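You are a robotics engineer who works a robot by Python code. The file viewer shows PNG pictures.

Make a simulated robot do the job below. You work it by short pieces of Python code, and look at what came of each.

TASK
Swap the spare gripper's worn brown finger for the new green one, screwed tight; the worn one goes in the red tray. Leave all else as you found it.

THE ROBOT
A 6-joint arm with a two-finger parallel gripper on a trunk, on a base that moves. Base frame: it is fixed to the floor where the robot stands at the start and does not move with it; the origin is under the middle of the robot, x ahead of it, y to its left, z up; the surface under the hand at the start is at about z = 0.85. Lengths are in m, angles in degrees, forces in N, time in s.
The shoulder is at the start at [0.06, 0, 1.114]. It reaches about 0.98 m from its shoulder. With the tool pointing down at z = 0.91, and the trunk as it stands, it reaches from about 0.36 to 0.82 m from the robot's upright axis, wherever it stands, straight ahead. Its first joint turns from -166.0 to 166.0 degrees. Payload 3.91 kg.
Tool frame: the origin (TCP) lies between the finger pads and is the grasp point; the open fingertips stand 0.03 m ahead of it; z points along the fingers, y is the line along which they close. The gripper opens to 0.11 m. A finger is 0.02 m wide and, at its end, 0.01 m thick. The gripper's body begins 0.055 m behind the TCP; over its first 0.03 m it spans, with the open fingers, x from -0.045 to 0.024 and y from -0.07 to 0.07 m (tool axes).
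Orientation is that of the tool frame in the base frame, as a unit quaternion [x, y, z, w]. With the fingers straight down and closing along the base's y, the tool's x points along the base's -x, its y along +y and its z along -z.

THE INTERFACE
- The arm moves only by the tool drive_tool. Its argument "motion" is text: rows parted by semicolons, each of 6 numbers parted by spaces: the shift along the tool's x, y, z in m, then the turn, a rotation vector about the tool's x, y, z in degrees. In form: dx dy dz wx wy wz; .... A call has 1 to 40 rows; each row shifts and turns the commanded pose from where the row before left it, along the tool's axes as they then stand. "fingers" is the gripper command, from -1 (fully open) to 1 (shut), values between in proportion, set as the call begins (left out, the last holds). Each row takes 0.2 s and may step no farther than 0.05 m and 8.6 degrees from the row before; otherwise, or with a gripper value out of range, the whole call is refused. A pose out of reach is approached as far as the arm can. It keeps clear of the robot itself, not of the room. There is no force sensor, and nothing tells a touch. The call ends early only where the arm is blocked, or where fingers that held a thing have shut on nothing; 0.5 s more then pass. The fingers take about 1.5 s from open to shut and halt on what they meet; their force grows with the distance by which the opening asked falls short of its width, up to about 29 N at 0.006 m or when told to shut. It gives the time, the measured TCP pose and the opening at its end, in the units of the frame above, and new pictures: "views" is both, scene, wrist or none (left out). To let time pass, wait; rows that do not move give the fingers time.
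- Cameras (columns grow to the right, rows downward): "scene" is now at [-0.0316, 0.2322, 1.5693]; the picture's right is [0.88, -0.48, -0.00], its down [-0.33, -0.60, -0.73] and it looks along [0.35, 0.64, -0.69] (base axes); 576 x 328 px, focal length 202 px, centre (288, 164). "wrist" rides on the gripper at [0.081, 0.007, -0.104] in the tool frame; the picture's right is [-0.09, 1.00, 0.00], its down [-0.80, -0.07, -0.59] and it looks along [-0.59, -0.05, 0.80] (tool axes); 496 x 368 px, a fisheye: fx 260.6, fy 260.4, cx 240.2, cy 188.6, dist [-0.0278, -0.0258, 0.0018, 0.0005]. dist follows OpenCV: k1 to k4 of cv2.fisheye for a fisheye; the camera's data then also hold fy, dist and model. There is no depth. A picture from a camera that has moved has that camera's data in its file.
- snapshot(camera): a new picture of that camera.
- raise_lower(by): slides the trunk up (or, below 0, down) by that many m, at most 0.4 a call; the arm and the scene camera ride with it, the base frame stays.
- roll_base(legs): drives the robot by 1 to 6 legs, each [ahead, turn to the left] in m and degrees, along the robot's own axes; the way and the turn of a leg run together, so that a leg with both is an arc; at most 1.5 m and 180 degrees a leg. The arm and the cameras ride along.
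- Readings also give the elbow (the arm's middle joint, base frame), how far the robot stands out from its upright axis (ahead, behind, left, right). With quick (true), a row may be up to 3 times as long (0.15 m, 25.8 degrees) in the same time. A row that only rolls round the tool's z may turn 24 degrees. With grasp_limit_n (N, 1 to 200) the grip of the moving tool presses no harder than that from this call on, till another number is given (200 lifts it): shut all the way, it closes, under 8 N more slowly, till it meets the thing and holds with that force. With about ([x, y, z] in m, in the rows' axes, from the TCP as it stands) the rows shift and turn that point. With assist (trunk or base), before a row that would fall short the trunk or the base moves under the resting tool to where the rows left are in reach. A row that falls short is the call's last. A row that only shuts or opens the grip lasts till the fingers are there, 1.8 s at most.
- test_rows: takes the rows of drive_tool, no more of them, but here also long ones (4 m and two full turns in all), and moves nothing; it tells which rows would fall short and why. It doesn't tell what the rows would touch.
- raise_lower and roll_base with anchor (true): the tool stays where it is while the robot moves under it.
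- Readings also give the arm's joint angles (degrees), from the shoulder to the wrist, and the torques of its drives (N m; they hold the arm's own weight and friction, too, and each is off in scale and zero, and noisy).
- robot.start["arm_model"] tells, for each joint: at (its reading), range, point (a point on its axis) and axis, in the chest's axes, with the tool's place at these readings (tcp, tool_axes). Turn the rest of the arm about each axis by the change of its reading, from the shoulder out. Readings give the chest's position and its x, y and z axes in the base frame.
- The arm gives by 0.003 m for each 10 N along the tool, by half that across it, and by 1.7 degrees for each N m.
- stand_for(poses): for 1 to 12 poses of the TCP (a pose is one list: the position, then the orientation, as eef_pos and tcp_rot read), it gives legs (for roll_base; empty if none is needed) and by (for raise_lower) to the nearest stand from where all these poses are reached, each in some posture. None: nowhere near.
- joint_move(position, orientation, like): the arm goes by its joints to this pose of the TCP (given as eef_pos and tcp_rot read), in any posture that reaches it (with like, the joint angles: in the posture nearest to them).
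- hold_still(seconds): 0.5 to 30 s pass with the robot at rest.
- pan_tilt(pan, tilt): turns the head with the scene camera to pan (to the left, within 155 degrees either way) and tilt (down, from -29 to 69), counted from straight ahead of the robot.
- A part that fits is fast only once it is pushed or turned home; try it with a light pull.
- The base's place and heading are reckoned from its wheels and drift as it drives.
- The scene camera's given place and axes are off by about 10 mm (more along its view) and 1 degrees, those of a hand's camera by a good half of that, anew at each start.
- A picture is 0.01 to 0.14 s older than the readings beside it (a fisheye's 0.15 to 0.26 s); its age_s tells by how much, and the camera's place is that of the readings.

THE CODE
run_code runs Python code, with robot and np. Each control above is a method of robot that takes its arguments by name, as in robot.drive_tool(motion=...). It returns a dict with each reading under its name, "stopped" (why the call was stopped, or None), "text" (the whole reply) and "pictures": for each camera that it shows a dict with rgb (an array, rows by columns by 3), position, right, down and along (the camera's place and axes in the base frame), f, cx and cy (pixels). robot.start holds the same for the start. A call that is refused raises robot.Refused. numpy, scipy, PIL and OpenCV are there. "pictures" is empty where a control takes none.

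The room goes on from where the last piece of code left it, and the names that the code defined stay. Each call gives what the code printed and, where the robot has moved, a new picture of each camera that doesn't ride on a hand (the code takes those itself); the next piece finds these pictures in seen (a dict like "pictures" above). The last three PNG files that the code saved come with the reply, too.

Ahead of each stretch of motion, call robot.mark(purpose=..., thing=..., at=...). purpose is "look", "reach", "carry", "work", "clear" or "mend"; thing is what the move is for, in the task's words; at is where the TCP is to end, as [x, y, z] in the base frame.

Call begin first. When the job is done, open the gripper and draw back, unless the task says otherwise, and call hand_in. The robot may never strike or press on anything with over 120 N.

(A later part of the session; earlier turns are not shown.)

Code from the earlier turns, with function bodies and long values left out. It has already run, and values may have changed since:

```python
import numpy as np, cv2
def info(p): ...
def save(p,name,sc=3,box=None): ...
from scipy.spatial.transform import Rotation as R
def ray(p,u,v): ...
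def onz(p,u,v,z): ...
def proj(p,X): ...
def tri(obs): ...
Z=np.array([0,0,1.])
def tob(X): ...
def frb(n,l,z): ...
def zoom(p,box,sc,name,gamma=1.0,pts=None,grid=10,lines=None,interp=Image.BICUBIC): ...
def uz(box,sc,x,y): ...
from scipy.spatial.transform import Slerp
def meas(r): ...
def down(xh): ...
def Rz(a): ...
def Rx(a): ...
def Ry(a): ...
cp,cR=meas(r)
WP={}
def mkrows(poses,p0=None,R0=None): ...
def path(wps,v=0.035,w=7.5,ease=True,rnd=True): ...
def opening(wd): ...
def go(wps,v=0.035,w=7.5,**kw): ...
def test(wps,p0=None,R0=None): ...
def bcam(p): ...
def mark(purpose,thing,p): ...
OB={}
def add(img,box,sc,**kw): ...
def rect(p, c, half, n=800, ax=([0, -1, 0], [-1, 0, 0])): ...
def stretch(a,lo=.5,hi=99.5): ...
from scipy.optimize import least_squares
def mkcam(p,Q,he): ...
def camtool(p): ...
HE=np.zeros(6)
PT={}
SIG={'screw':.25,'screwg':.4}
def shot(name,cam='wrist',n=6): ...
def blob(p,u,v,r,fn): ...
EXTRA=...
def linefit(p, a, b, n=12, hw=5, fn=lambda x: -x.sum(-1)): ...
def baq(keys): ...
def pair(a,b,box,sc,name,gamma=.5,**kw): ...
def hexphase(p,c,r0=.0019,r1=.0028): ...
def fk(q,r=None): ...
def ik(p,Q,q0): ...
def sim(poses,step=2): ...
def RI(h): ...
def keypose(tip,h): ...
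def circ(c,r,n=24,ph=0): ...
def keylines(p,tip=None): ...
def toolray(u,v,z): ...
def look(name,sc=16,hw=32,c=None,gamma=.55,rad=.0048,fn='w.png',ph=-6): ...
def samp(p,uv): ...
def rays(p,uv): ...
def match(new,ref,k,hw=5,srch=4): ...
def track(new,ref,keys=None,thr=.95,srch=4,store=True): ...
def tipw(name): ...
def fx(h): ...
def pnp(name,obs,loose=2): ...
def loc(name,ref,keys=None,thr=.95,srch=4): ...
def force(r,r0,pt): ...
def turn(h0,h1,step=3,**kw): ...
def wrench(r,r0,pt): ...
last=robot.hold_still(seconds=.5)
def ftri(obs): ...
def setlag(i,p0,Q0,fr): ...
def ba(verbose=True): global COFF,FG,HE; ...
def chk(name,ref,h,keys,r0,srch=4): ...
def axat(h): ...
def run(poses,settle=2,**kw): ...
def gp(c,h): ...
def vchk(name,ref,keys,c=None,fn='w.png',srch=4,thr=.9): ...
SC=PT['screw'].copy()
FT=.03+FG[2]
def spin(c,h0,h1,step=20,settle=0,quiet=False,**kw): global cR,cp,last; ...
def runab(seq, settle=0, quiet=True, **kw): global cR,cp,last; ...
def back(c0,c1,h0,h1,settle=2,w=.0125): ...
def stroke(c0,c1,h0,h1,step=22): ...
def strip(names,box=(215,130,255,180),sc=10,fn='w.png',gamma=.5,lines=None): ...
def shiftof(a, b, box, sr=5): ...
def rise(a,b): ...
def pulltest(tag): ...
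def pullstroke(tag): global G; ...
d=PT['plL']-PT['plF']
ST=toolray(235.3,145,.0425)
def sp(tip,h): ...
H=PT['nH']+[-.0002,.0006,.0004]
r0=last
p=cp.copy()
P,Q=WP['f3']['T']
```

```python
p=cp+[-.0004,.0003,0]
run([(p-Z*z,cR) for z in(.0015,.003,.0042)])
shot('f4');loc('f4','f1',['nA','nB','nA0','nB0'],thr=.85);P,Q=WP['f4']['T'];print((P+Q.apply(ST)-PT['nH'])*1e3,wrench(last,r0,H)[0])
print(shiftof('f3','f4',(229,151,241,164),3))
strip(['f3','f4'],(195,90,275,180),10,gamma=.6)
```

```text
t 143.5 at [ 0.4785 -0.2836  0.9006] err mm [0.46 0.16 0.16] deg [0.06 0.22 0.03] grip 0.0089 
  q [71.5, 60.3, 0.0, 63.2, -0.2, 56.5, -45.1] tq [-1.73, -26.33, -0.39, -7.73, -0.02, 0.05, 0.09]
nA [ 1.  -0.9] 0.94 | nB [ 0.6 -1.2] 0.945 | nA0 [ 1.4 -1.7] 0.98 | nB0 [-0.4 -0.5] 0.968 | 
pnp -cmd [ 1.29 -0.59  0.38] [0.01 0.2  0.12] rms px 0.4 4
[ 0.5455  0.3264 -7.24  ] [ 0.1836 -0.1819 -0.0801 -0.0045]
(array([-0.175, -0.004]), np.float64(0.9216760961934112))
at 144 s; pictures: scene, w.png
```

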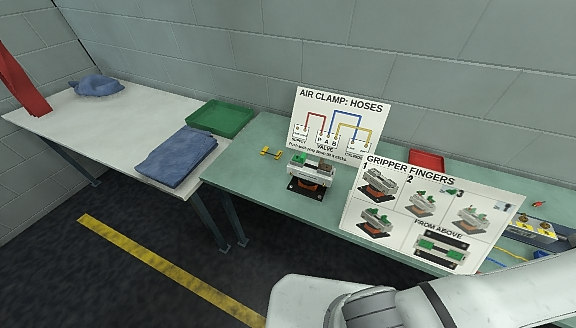

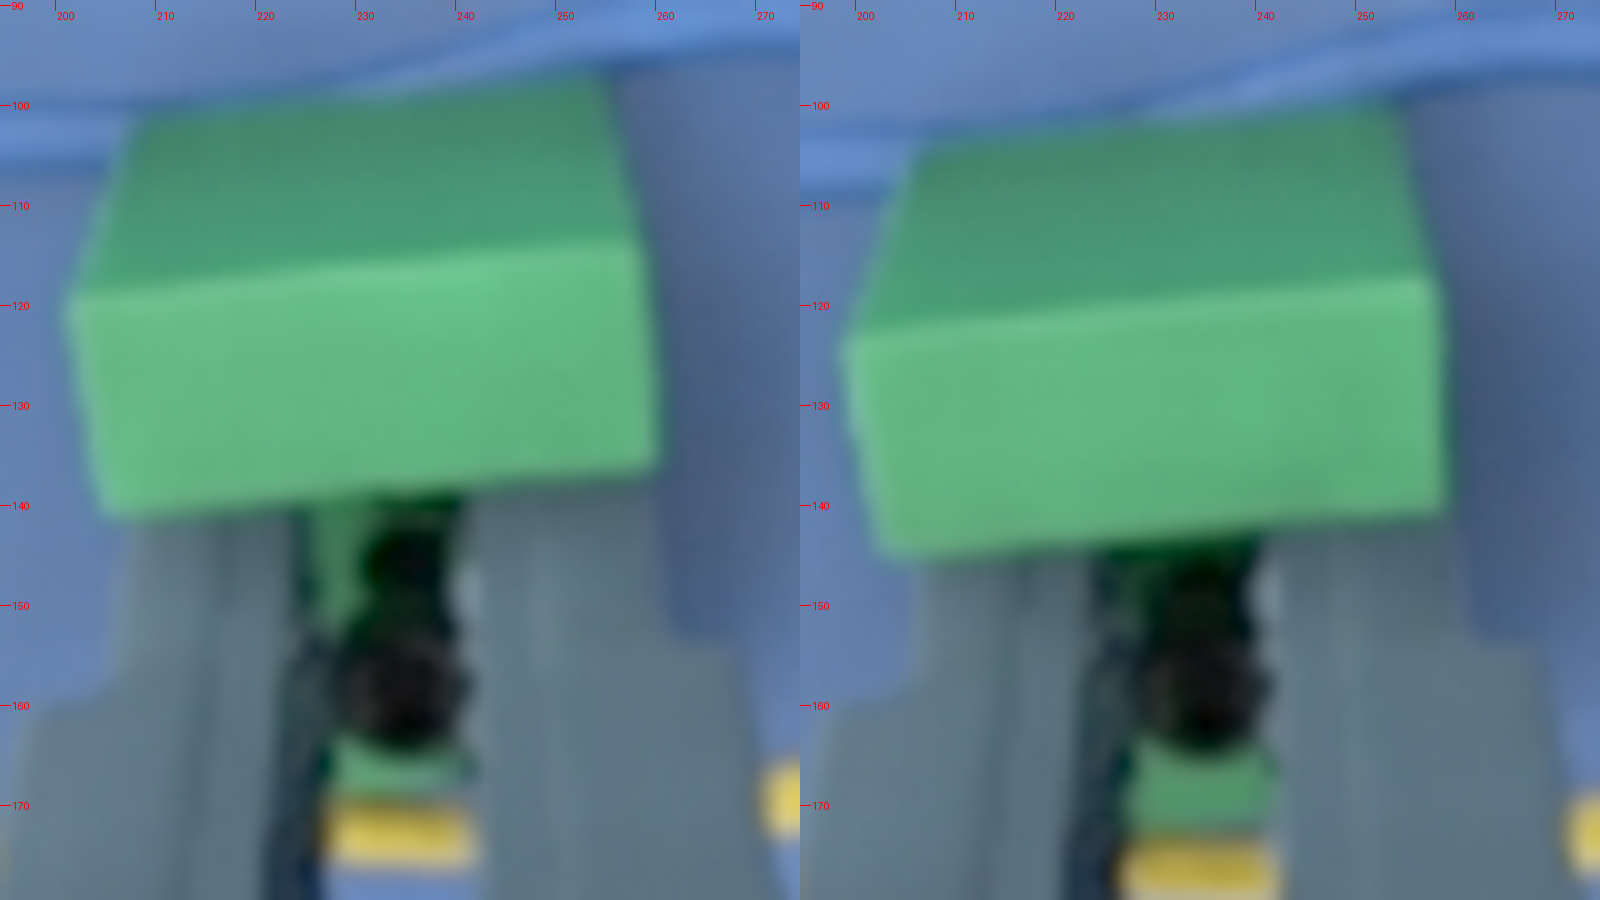

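```python
mark('clear','screw',cp+Z*.07)
run([(cp,cR)],settle=0,fingers=opening(.016))
p=cp.copy()
run([(p+Z*z+[.002*(z>.005),0,0],cR) for z in(.004,.015,.035,.055,.065)])
shot('f5');zoom(WP['f5'],(170,60,300,170),9,'w.png',.7)
for nm,a,b in (('BL',(517,281),(570,226)),('BR',(591,490),(580,312)),('FR',(522,675),(553,362)),('FL',(430,465),(531,290))):
    print(nm,onz(WP['b0'],*uz((190,0),6,*a),.877))
print('a0',[onz(WP['a0'],u/2.5,v/2.5,.877) for u,v in((93,472),(183,489),(108,545))])
print('S2',[onz(WP['s3'],u,v,.877) for u,v in((408,149),(443,156))])
print(tri([(WP['b0'],*uz((190,0),6,522,675)),(WP['a0'],93/2.5,472/2.5)]),tri([(WP['b0'],*uz((190,0),6,591,490)),(WP['a0'],108/2.5,548/2.5)]))
RBn=Rz(-.9)*Ry(-15)*down(180)
UB=np.array([.5375,.5245,1.0138])
gb=UB-Z*.010-RBn.apply([0,0,.022])
print(gb,ik(gb,RBn,[-10,25,0,110,0,45,20])[0])
RT=Rz(-8)*RBn;gt=np.array([.85,.105,.881])-RT.apply([0,0,.022]);print(ik(gt,RT,[30,60,0,50,0,55,0]))
```

```text
t 144.3 at [ 0.4782 -0.2838  0.9003] err mm [ 0.16 -0.05 -0.14] deg [0.06 0.22 0.03] grip 0.0159 
  q [71.5, 60.4, 0.0, 63.2, -0.2, 56.5, -45.1] tq [-1.71, -26.07, -0.22, -7.86, -0.04, 0.04, 0.11]
t 145.8 at [ 0.4805 -0.2845  0.9649] err mm [ 0.37 -0.71 -0.54] deg [0.06 0.22 0.03] grip 0.0159 
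  q [71.4, 55.4, 0.0, 62.4, -0.1, 62.2, -45.0] tq [-1.59, -25.18, -0.3, -8.21, -0.01, 0.08, 0.09]
BL [0.9259 0.1645 0.877 ]
BR [0.9219 0.0265 0.877 ]
FR [0.8044 0.0321 0.877 ]
FL [0.8086 0.1716 0.877 ]
a0 [array([0.7987, 0.0349, 0.877 ]), array([0.7974, 0.1743, 0.877 ]), array([0.9174, 0.0136, 0.877 ])]
S2 [array([0.8902, 0.1827, 0.877 ]), array([0.9051, 0.029 , 0.877 ])]
(array([0.7999, 0.036 , 0.8783]), [array([-0.4,  0.6]), array([0.2, 0.7])]) (array([ 0.9471, -0.0079,  0.8606]), [array([-0.5,  0.8]), array([0.3, 0.8])])
[0.5318 0.5246 1.0251] [-15.5709  20.9884   0.     117.1426 -15.9305  30.0278  45.0041]
(array([29.6874, 65.7655,  0.    , 52.6511,  1.856 , 46.6543, -6.3471]), np.float64(1.7785975688205397e-25))
at 146 s; pictures: scene, w.png
```

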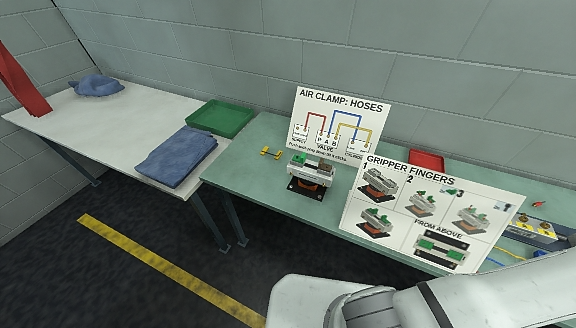

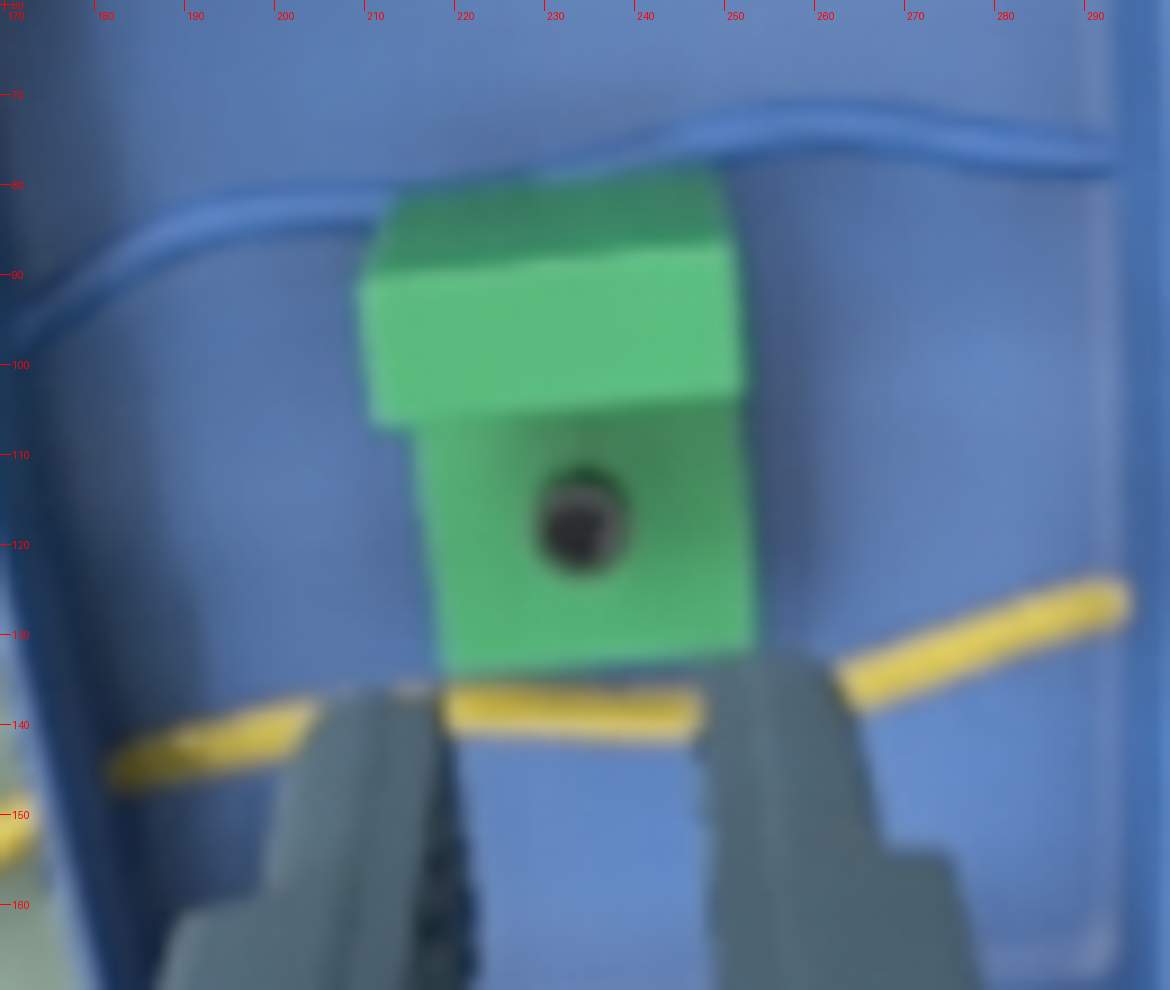

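```python
mark('reach','worn brown finger',gb)
z0=last['chest position'][2]
last=robot.raise_lower(by=0.065);p,Q=meas(last);print(last['text'])
cp=cp+Z*(last['chest position'][2]-z0);print((p-cp)*1e3)
sl=Slerp([0,1],R.concatenate([cR,RBn]))
wps=[([.485,-.21,1.13],sl(.1)),([.49,-.09,1.195],sl(.25)),([.50,.40,1.195],sl(.8)),([.51,.50,1.15],sl(.95)),(gb-RBn.apply([0,0,.045]),RBn)]
go(wps,v=.046,fingers=opening(.03))
shot('g0');zoom(WP['g0'],(130,50,340,215),6,'w.png',.6,pts=proj(WP['g0'],[PT[k] for k in PT]+[UB]))
```

```text
clock: 147.2
eef_pos: [0.5519, -0.087, 1.0291]
tcp_rot: [-0.093, 0.996, 0.0, -0.002]
gripper_width: 0.0159
joint angles: [71.4, 55.4, 0.0, 62.3, -0.1, 62.3, -45.0]
joint torques: [-1.74, -26.09, -0.21, -8.43, -0.03, 0.12, 0.09]
elbow: [0.2695, 0.1066, 1.3739]
trunk travel left (down, up): [-0.604, 0.006]
robot x, y, heading: [-0.0714, 0.2694, 37.3]
stands out: [0.332, 0.26, 0.263, 0.72]
chest position: [-0.072, 0.2684, 1.1777]
chest axes: [[0.7968, 0.6042, -0.0001], [-0.6042, 0.7968, 0.0001], [0.0001, 0.0, 1.0]]
head pan, tilt: [8.0, 48.0]
[ 0.8571 -0.5785 -0.7421]
t 152.1 at [0.5185 0.5265 1.0701] err mm [-1.7   1.77  1.58] deg [-0.03  0.28  0.18] grip 0.0298 
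  q [-16.4, 21.7, 0.0, 119.9, -17.6, 27.0, 47.6] tq [-1.26, -15.02, -0.56, -6.1, -0.01, -0.23, 0.04]
at 152 s; pictures: scene, w.png
```

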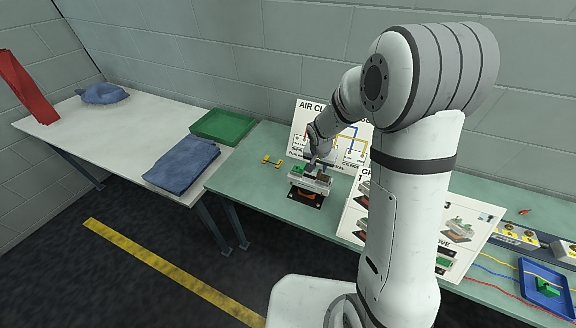

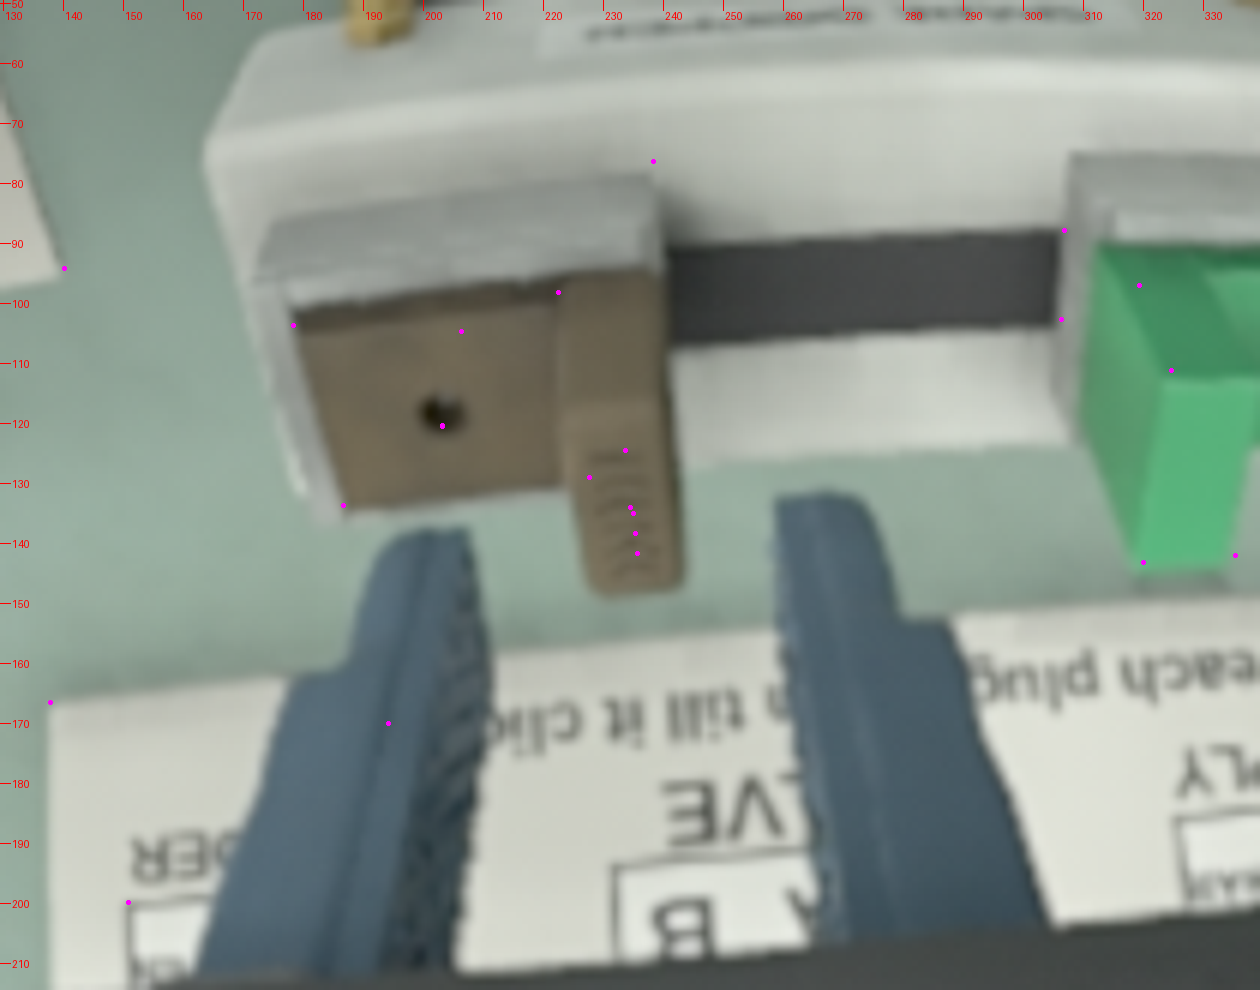

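```python
gb2=gb+[.001,-.0008,0]
go([(gb2,RBn)],v=.016)
run([(gb2,RBn)],settle=0,fingers=1)
mark('carry','worn brown finger',gt)
run([(gb2+Z*z,RBn) for z in(.003,.01,.022,.04,.055)])
shot('g1');save(WP['g1'],'w.png',2.5)
```

```text
t 153.5 at [0.5302 0.5249 1.0258] err mm [-2.62  1.11  0.75] deg [-0.03  0.28  0.18] grip 0.0298 
  q [-15.4, 27.8, 0.0, 119.3, -21.2, 21.6, 50.7] tq [-1.77, -15.65, -0.33, -5.95, -0.12, -0.13, 0.09]
t 154.3 at [0.5306 0.5251 1.0254] err mm [-2.23  1.28  0.35] deg [-0.03  0.28  0.18] grip 0.0127 
  q [-15.4, 27.9, 0.0, 119.2, -21.2, 21.6, 50.7] tq [-1.71, -16.34, -0.14, -5.49, -0.03, -0.12, 0.06]
t 155.8 at [0.531  0.5236 1.0801] err mm [-1.84 -0.17  0.05] deg [-0.03  0.28  0.18] grip 0.0127 
  q [-15.4, 21.7, 0.0, 117.7, -16.0, 28.9, 44.8] tq [-1.74, -14.84, -0.27, -6.88, -0.09, -0.05, 0.1]
at 156 s; pictures: scene, w.png
```

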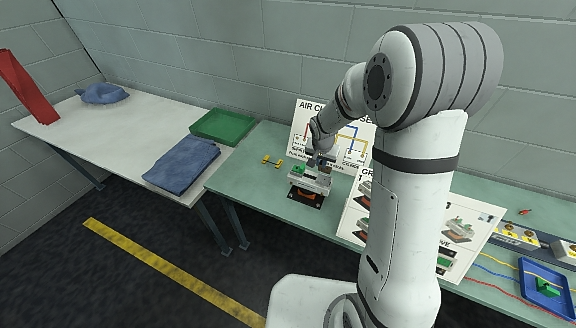

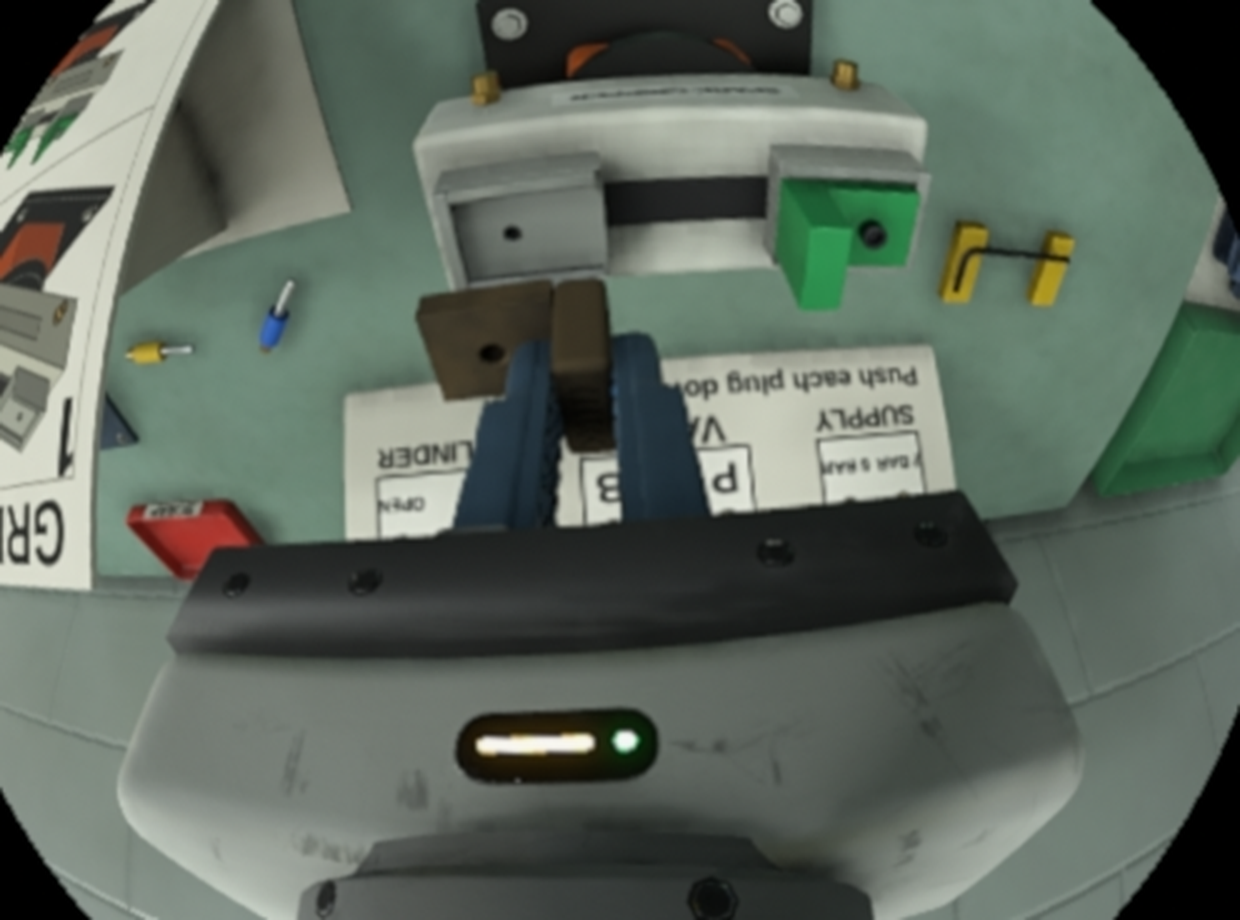

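```python
zoom(WP['g1'],(160,45,260,125),12,'w2.png',.8)
gt=np.array([.855,.118,.882])-RT.apply([0,0,.022])
sl=Slerp([0,1],R.concatenate([cR,RT]))
wps=[([.555,.50,1.17],sl(.1)),([.61,.42,1.205],sl(.3)),([.70,.25,1.195],sl(.6)),([.80,.14,1.10],sl(.9)),(gt+[-.008,0,.075],RT)]
test(wps+[(gt,RT)])
mark('carry','worn brown finger',gt)
go(wps,v=.042)
shot('g2');save(WP['g2'],'w.png',2.5);print(tob(last['elbow']))
q,_=ik(gt,RT,last['joint angles']);print(q,fk(q)[2])
```

```text
every row is in reach
t 160.2 at [0.8376 0.1207 0.9785] err mm [-3.77  1.8   0.25] deg [-0.12 -0.12  0.23] grip 0.0127 
  q [28.7, 63.1, 0.0, 56.3, 1.6, 45.6, -5.5] tq [-1.93, -27.65, -0.3, -8.07, -0.01, -0.28, 0.11]
[0.4576 0.2061 1.3262]
[28.6697 72.1221  0.     49.7912  1.6016 43.1378 -5.2561] [[0.0897 0.2922 1.018 ]
 [0.0897 0.2922 1.178 ]
 [0.2008 0.2662 1.2148]
 [0.4717 0.203  1.2648]
 [0.589  0.1757 1.2342]
 [0.7969 0.1271 1.1013]
 [0.8149 0.1243 1.0337]]
at 160 s; pictures: scene, w2.png, w.png
```

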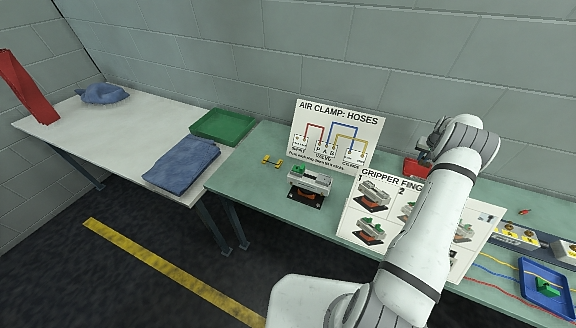

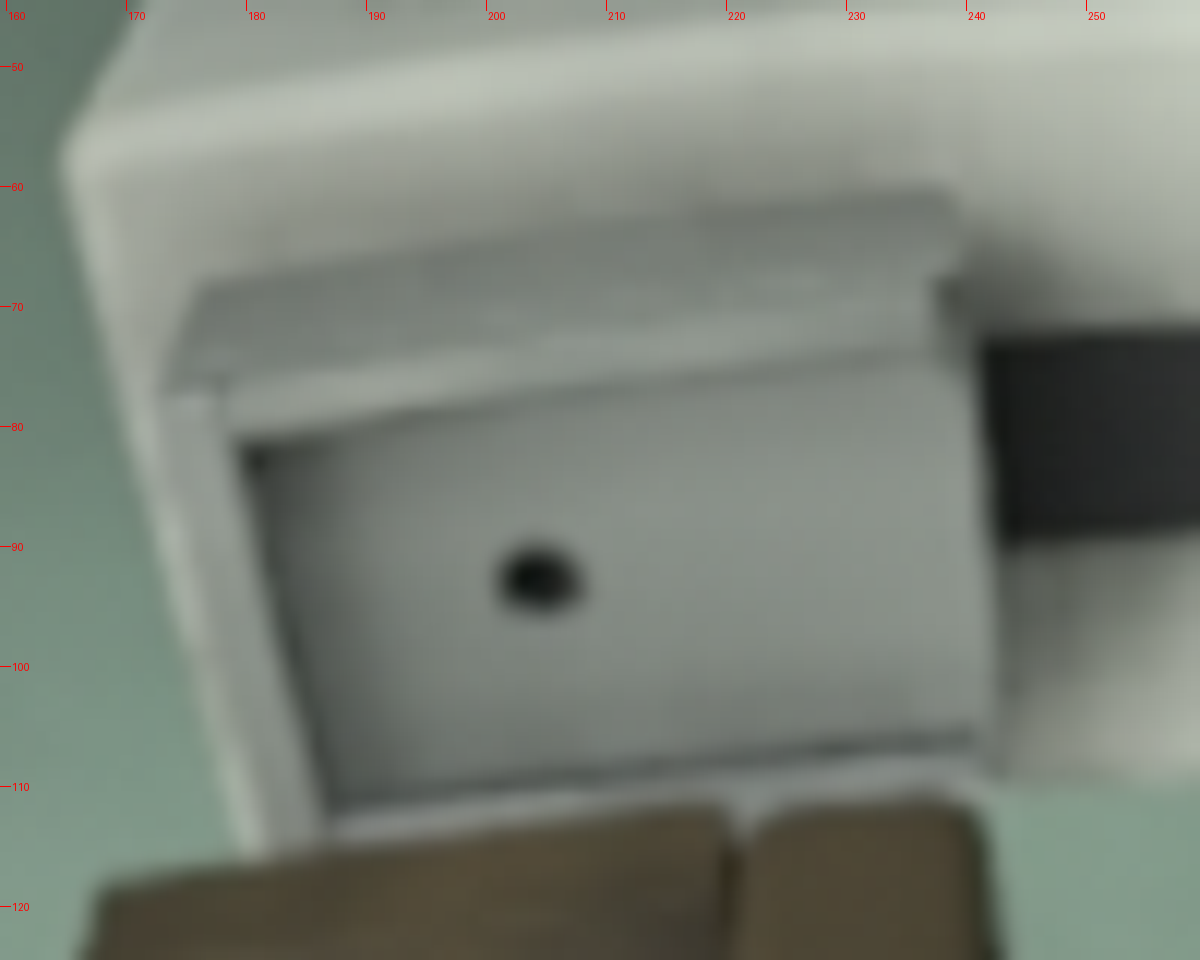

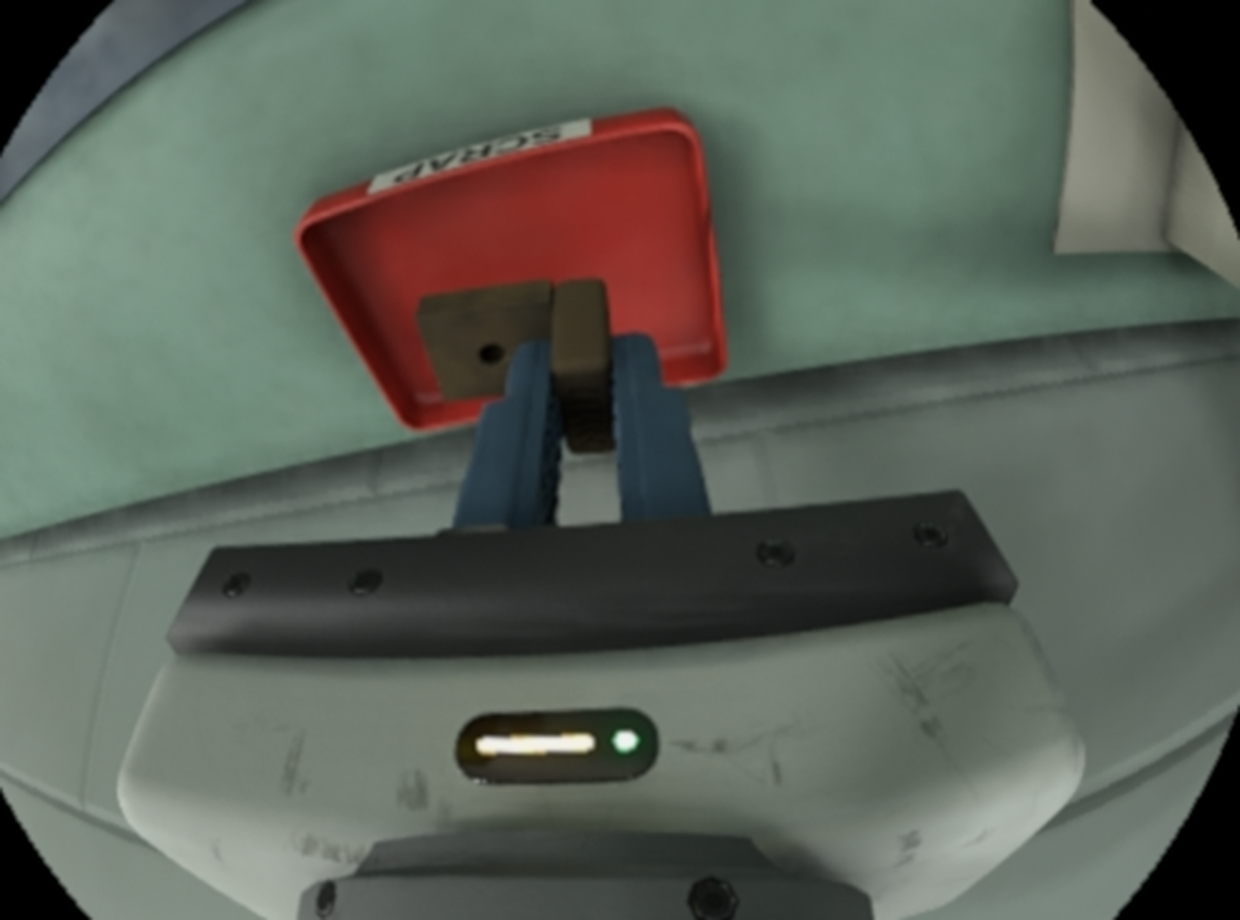

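```python
print([onz(WP['g2'],u/2.5,v/2.5,.877) for u,v in((297,232),(692,120),(727,372),(410,430))])
r0=last
go([(gt+[.003,-.001,.012],RT),(gt+[.003,-.001,.001],RT)],v=.018)
print(wrench(last,r0,cp)[0])
shot('g3');save(WP['g3'],'w.png',2)
```

```text
[array([0.8144, 0.0213, 0.877 ]), array([0.8154, 0.1624, 0.877 ]), array([0.929, 0.16 , 0.877]), array([0.9251, 0.0169, 0.877 ])]
t 161.8 at [0.8509 0.1186 0.9026] err mm [-1.49  0.75 -1.65] deg [-0.12 -0.12  0.23] grip 0.0127 
  q [28.7, 72.2, 0.0, 49.5, 1.6, 43.3, -5.6] tq [-1.68, -28.77, -0.3, -7.93, 0.02, -0.25, 0.09]
[ 1.079   0.0053 -1.5988  0.0003]
at 162 s; pictures: scene, w.png
```

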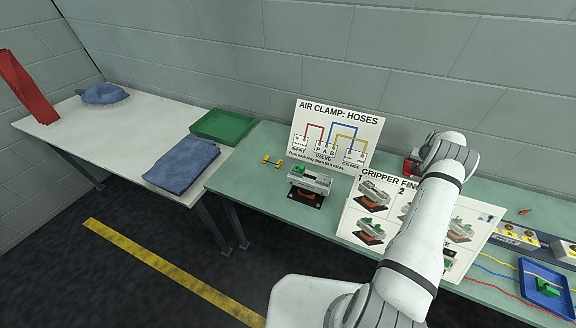

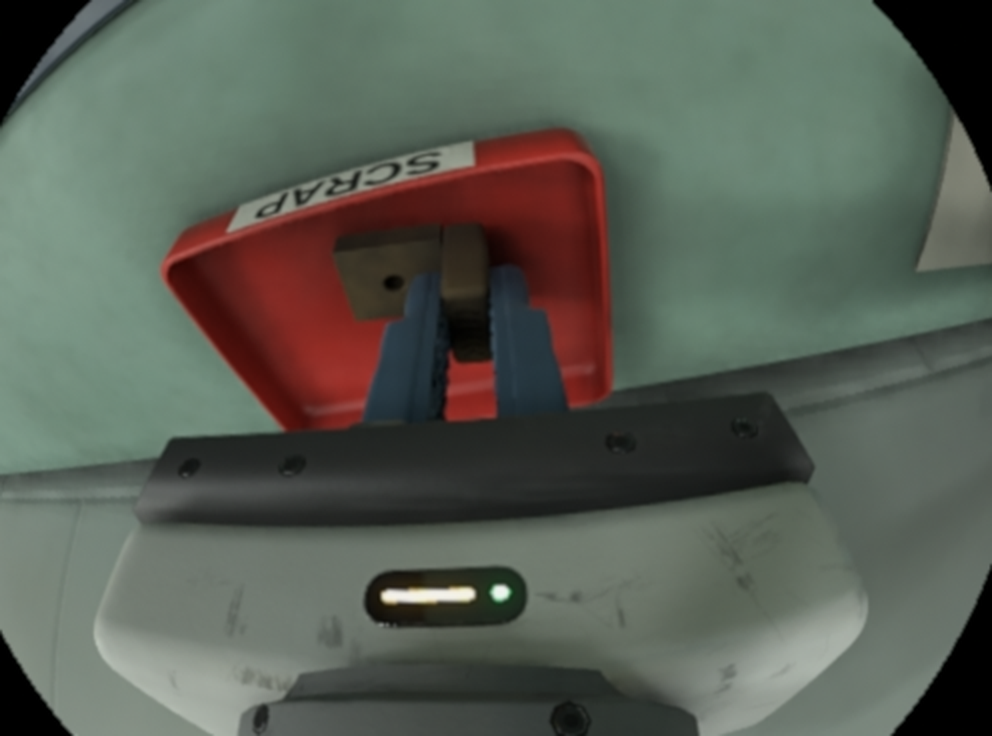

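```python
run([(cp-Z*.0015,cR)],settle=0);print(wrench(last,r0,cp)[0])
mark('clear','worn brown finger',cp-RT.apply([0,0,.08]))
run([(cp,cR)],settle=0,fingers=opening(.03))
go([(cp-RT.apply([0,0,.08]),cR)],v=.03)
shot('g4');save(WP['g4'],'w2.png',2)
UG=np.mean([PT[k] for k in('nA','nB','nC','nD')],0);RG=down(258.9);gg=UG+Z*(FT-.0125);print(UG,gg)
mark('reach','new green finger',gg)
sl=Slerp([0,1],R.concatenate([cR,RG]))
go([([.79,.05,1.045],sl(.15)),([.68,-.13,1.06],sl(.5)),([.53,-.255,1.03],sl(.88)),(gg+Z*.05,RG)],v=.044)
shot('g5');zoom(WP['g5'],(150,50,320,190),7,'w.png',.7,pts=proj(WP['g5'],[PT[k] for k in PT]))
```

```text
t 162.3 at [0.8514 0.1178 0.9023] err mm [-0.96 -0.1  -0.45] deg [-0.12 -0.12  0.23] grip 0.0127 
  q [28.7, 72.4, 0.0, 49.3, 1.6, 43.3, -5.5] tq [-1.67, -28.57, -0.37, -8.23, 0.01, -0.3, 0.08]
[ 0.4903  0.1668 -1.2451 -0.0108]
t 163.1 at [0.851  0.1184 0.9022] err mm [-1.37  0.5  -0.55] deg [-0.12 -0.12  0.23] grip 0.0301 
  q [28.7, 72.3, 0.0, 49.5, 1.6, 43.2, -5.6] tq [-1.69, -28.24, -0.32, -8.27, 0.0, -0.21, 0.12]
t 164.9 at [0.831  0.1219 0.9799] err mm [-0.93  0.82 -0.12] deg [-0.12 -0.12  0.23] grip 0.0301 
  q [28.8, 61.4, 0.0, 59.5, 1.6, 44.0, -5.6] tq [-1.92, -26.46, -0.34, -8.44, 0.01, -0.17, 0.13]
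[ 0.4584 -0.2808  0.8927] [ 0.4584 -0.2808  0.9094]
t 168.6 at [ 0.458  -0.2797  0.9593] err mm [-0.38  1.15 -0.08] deg [-0.16  0.05 -0.07] grip 0.0301 
  q [72.8, 58.3, 0.0, 68.5, -0.2, 53.1, -136.0] tq [-2.09, -26.25, -0.37, -7.43, -0.12, 0.05, 0.12]
at 169 s; pictures: scene, w2.png, w.png
```

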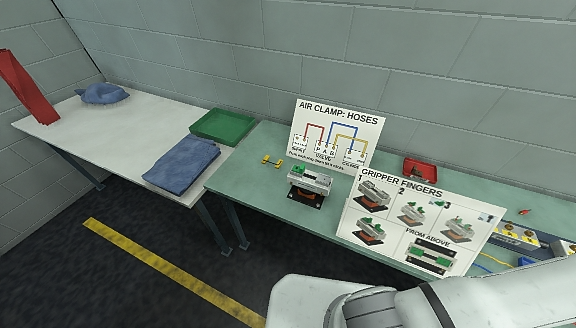

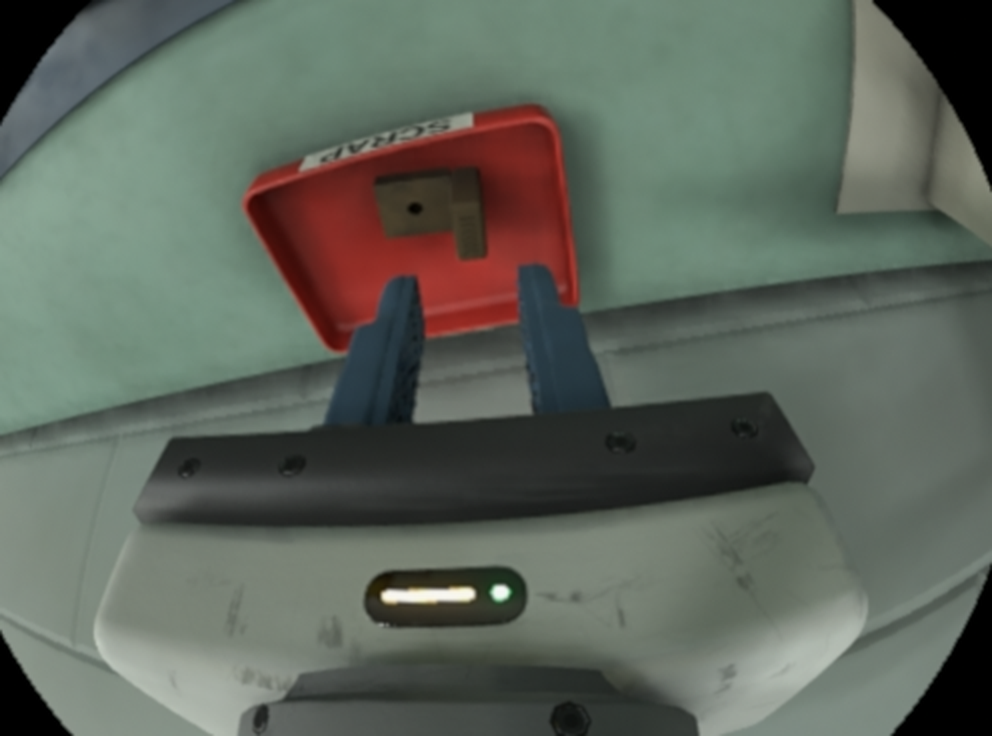

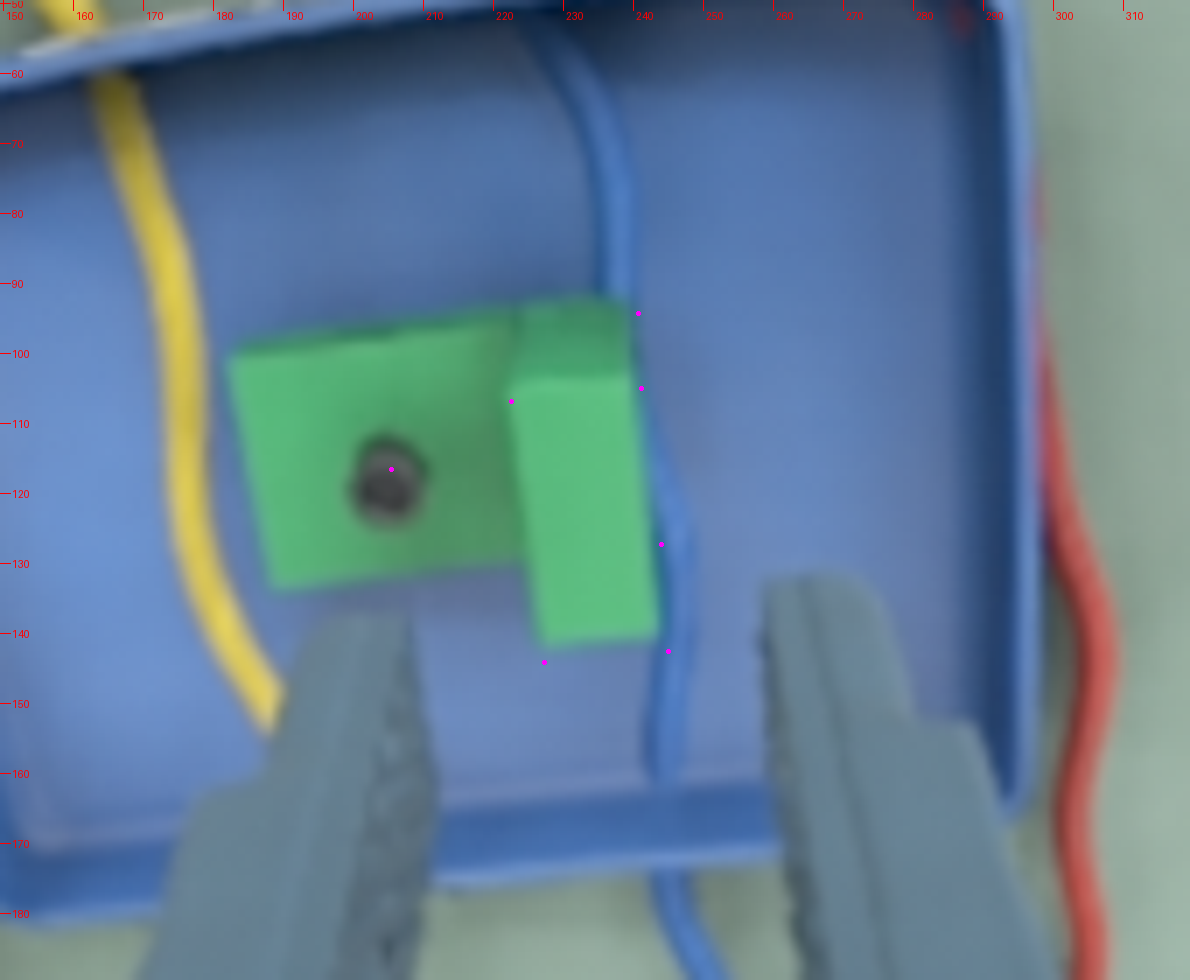

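```python
add('g5',(150,50),7,mA=(635,371),mD=(508,384),mC=(540,649),mB=(662,637),mE=(226,359),mF=(272,595))
add('f5',(170,60),9,mA=(352,282),mB=(736,239),mC=(749,391),mD=(371,429),mE=(443,678),mF=(761,648))
EXTRA.append(lambda P:np.r_[[P[k][2]-P['mE'][2]-(P['gtFO'][2]-P['gfFO'][2]) for k in('mA','mB','mC','mD')],P['mE'][2]-P['mF'][2],P['mE'][2]-P['nH'][2]]/.0004)
WP['g5']['loose']=3
baq(['f5','g5','mA','mB','mC','mD','mE','mF','nH','nA'])
UG=np.mean([PT[k] for k in('mA','mB','mC','mD')],0)
d=PT['mB']-PT['mA']+PT['mC']-PT['mD']+PT['mF']-PT['mE'];print(np.degrees(np.arctan2(d[1],d[0])),np.linalg.norm(d)/3)
d=PT['mE']-PT['mA']+PT['mF']-PT['mB'];print(np.degrees(np.arctan2(d[1],d[0])),np.linalg.norm(d[:2])/2,UG)
```

```text
he [ -3.773    1.5232 -15.5197] [-0.8366 -0.1719  0.2695] sd [0.241  0.2479 0.4522] [0.0621 0.0635 0.0763] cost 149.04431084648812 819 fg [-0.2052  0.8718 -0.854 ] [0.1583 0.1624 0.5969]
f5 lag 0.15 -cmd [ 0.12 -0.72 -0.24] [0.01 0.12 0.12] -cam [-0.89  0.34 -0.27] [ 0.02  0.02 -0.04] -eef [-0.25 -0.01  0.3 ]
g5 lag 0.15 -cmd [-0.38  1.09  0.42] [-0.2   0.04 -0.05] -cam [ 0.51 -0.07 -0.28] [ 0.02 -0.   -0.01] -eef [-0.   -0.06  0.51]
nA [ 0.449  -0.2953  0.8907] [0.5 0.5 1.6] {'f0': (0.5, 0.0), 'f1': (-0.1, -0.0)}
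nH [ 0.4837 -0.2857  0.8638] [0.6 0.4 1.6] {'f0': (-0.2, -0.1), 'f1': (0.1, 0.0)}
mA [ 0.449  -0.2961  0.8906] [0.5 0.4 1.5] {'g5': (-0.2, 0.1), 'f5': (-0.1, -0.2)}
mD [ 0.4624 -0.2987  0.8906] [0.5 0.4 1.5] {'g5': (-0.1, 0.0), 'f5': (-0.0, -0.1)}
mC [ 0.4687 -0.2668  0.8905] [0.6 0.5 1.5] {'g5': (0.2, 0.1), 'f5': (-0.1, 0.2)}
mB [ 0.455  -0.2642  0.8905] [0.5 0.5 1.5] {'g5': (0.1, 0.2), 'f5': (-0.1, 0.1)}
mE [ 0.4983 -0.3055  0.8637] [0.7 0.5 1.5] {'g5': (-0.1, -0.1), 'f5': (0.2, -0.1)}
mF [ 0.5045 -0.2732  0.8638] [0.7 0.5 1.6] {'g5': (-0.0, -0.2), 'f5': (0.2, -0.0)}
79.09886661728041 0.03260314130833221
-10.584818664708978 0.050273902291334084 [ 0.4588 -0.2815  0.8906]
at 169 s; pictures: none, as the robot has not moved
```

```python
off=WP['g5']['T'][0]-cp
RG=down(259.3);gg=UG+Z*(FT-.012)-off
mark('reach','new green finger',gg)
go([(gg,RG)],v=.018,fingers=opening(.024))
run([(gg,RG)],settle=1,fingers=1)
shot('g6')
mark('carry','new green finger',[.5375,.5245,1.031])
run([(gg+Z*z,RG) for z in(.003,.01,.022,.04,.055)])
shot('g7');strip(['g6','g7'],(155,90,275,200),7,gamma=.6)
```

```text
t 170.1 at [ 0.4601 -0.2829  0.9067] err mm [ 0.97 -0.32 -0.6 ] deg [-0.27  0.25  0.1 ] grip 0.0236 
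  q [72.8, 63.5, 0.0, 66.6, -0.3, 49.8, -136.4] tq [-1.68, -26.77, -0.35, -6.95, -0.02, -0.04, 0.08]
t 171.1 at [ 0.4601 -0.2829  0.9066] err mm [ 0.97 -0.32 -0.7 ] deg [-0.27  0.25  0.1 ] grip 0.0127 
  q [72.8, 63.5, 0.0, 66.6, -0.3, 49.8, -136.4] tq [-1.81, -26.22, -0.31, -7.24, -0.03, 0.0, 0.08]
t 172.6 at [ 0.4588 -0.2827  0.962 ] err mm [-0.35 -0.12 -0.3 ] deg [-0.27  0.25  0.1 ] grip 0.0127 
  q [72.8, 58.5, 0.0, 67.6, -0.3, 53.9, -136.5] tq [-1.75, -26.94, -0.22, -7.49, -0.02, -0.06, 0.09]
at 173 s; pictures: scene, w.png
```

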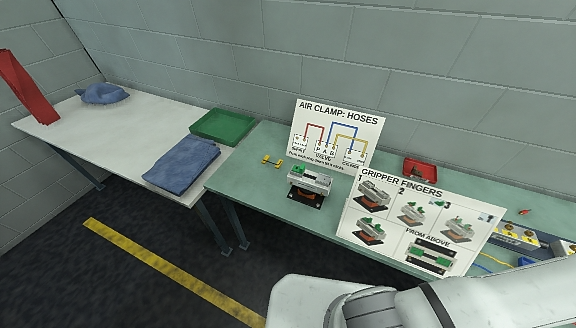

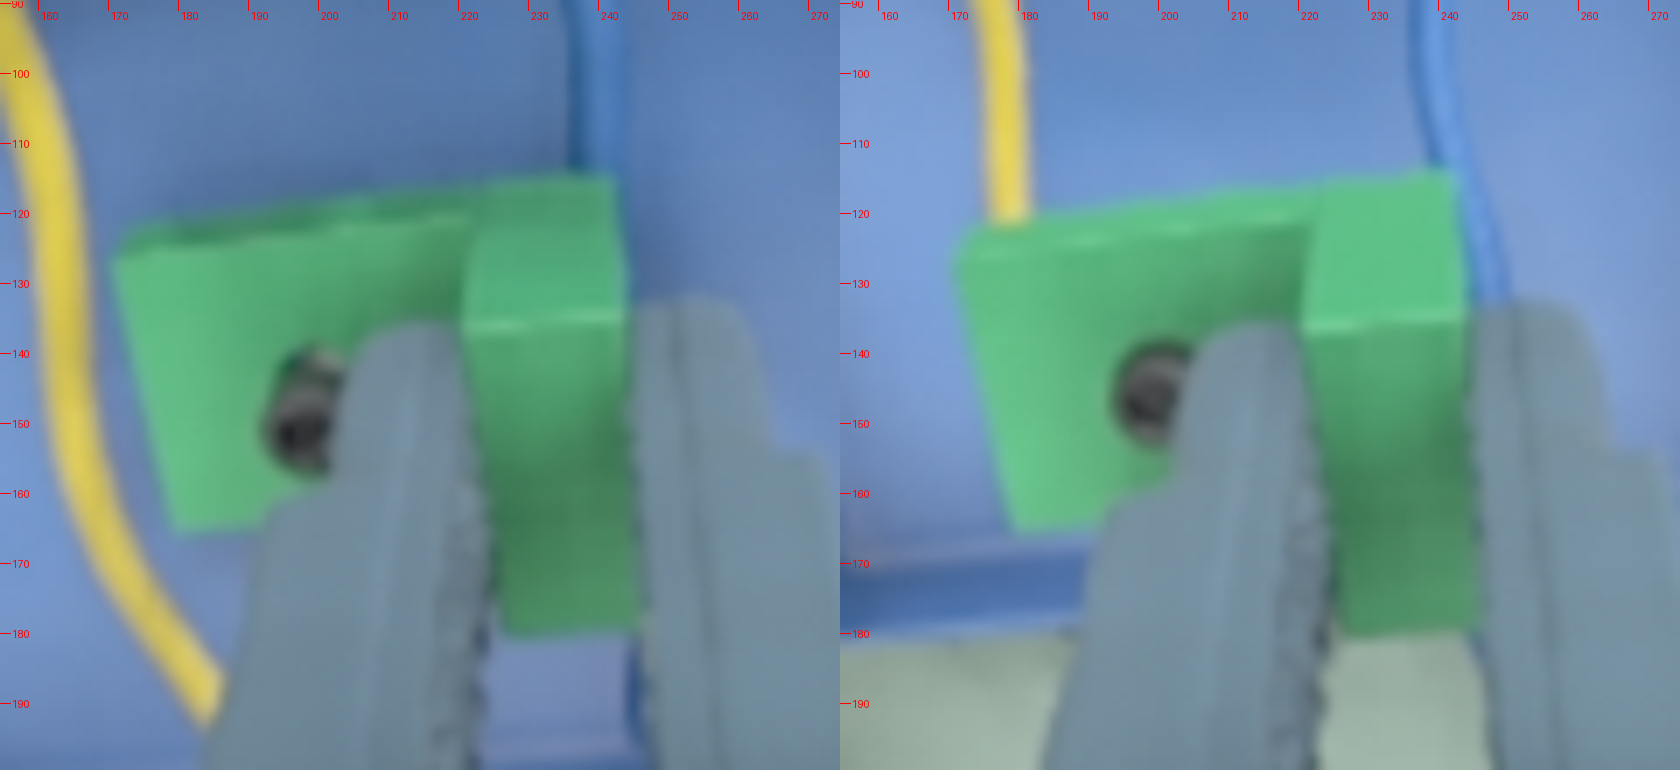

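```python
FM=dict(A=[.0162,.032,-.0269],D=[.0162,.0182,-.0269],C=[-.0162,.0182,-.0269],B=[-.0162,.032,-.0269],E=[.0162,-.0182,0],F=[-.0162,-.0182,0])
ob=dict(A=(243.8,134.3),D=(220.3,136.3),C=(225.5,181.3),B=(246.3,179.8),E=(170,127),F=(179.5,166.2))
c=mkcam(np.zeros(3),R.identity(),HE)
zp=WP['g6']['T'][0][2]-PT['mE'][2]
s_=least_squares(lambda x:np.r_[((proj(c,x[:3]+R.from_rotvec(x[3:]).apply([FM[k] for k in ob]))-[ob[k] for k in ob])/.5).ravel(),x[3:]/.006,(x[2]-zp)/.0015],[0,-.025,.044,0,0,0],x_scale=.001)
HT=s_.x[:3];print(HT,zp,np.degrees(s_.x[3:]),np.round(s_.fun,1))
RS=down(179.1);HS=np.array([SC[0],SC[1],.9866])
gs=HS-RS.apply(HT);print(gs)
sl=Slerp([0,1],R.concatenate([cR,RS]))
mark('carry','new green finger',gs)
go([([.47,-.235,1.12],sl(.1)),([.485,-.12,1.21],sl(.25)),([.515,.42,1.21],sl(.85)),([.535,.515,1.16],sl(.98)),(gs+Z*.035,RS)],v=.042)
shot('g8');zoom(WP['g8'],(140,30,390,190),6,'w.png',.7,pts=proj(WP['g8'],[PT[k] for k in PT]+[HS-Z*.008]))
```

```text
[-0.0026 -0.0257  0.046 ] 0.04383563964078907 [ 0.2657 -0.2577  0.1403] [-1.4  0.2 -1.4  0.6  1.2  1.   2.   0.3  0.2 -1.1 -0.4 -1.1  0.8 -0.7
  0.4  1.5]
[0.5347 0.5251 1.0326]
t 178.7 at [0.532  0.5271 1.067 ] err mm [-2.67  2.03 -0.64] deg [-0.18  0.27  0.36] grip 0.0127 
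  q [-12.3, 27.6, 0.0, 108.8, 0.0, 43.8, 28.4] tq [-1.53, -17.04, -0.18, -6.41, -0.02, -0.02, 0.07]
at 179 s; pictures: scene, w.png
```

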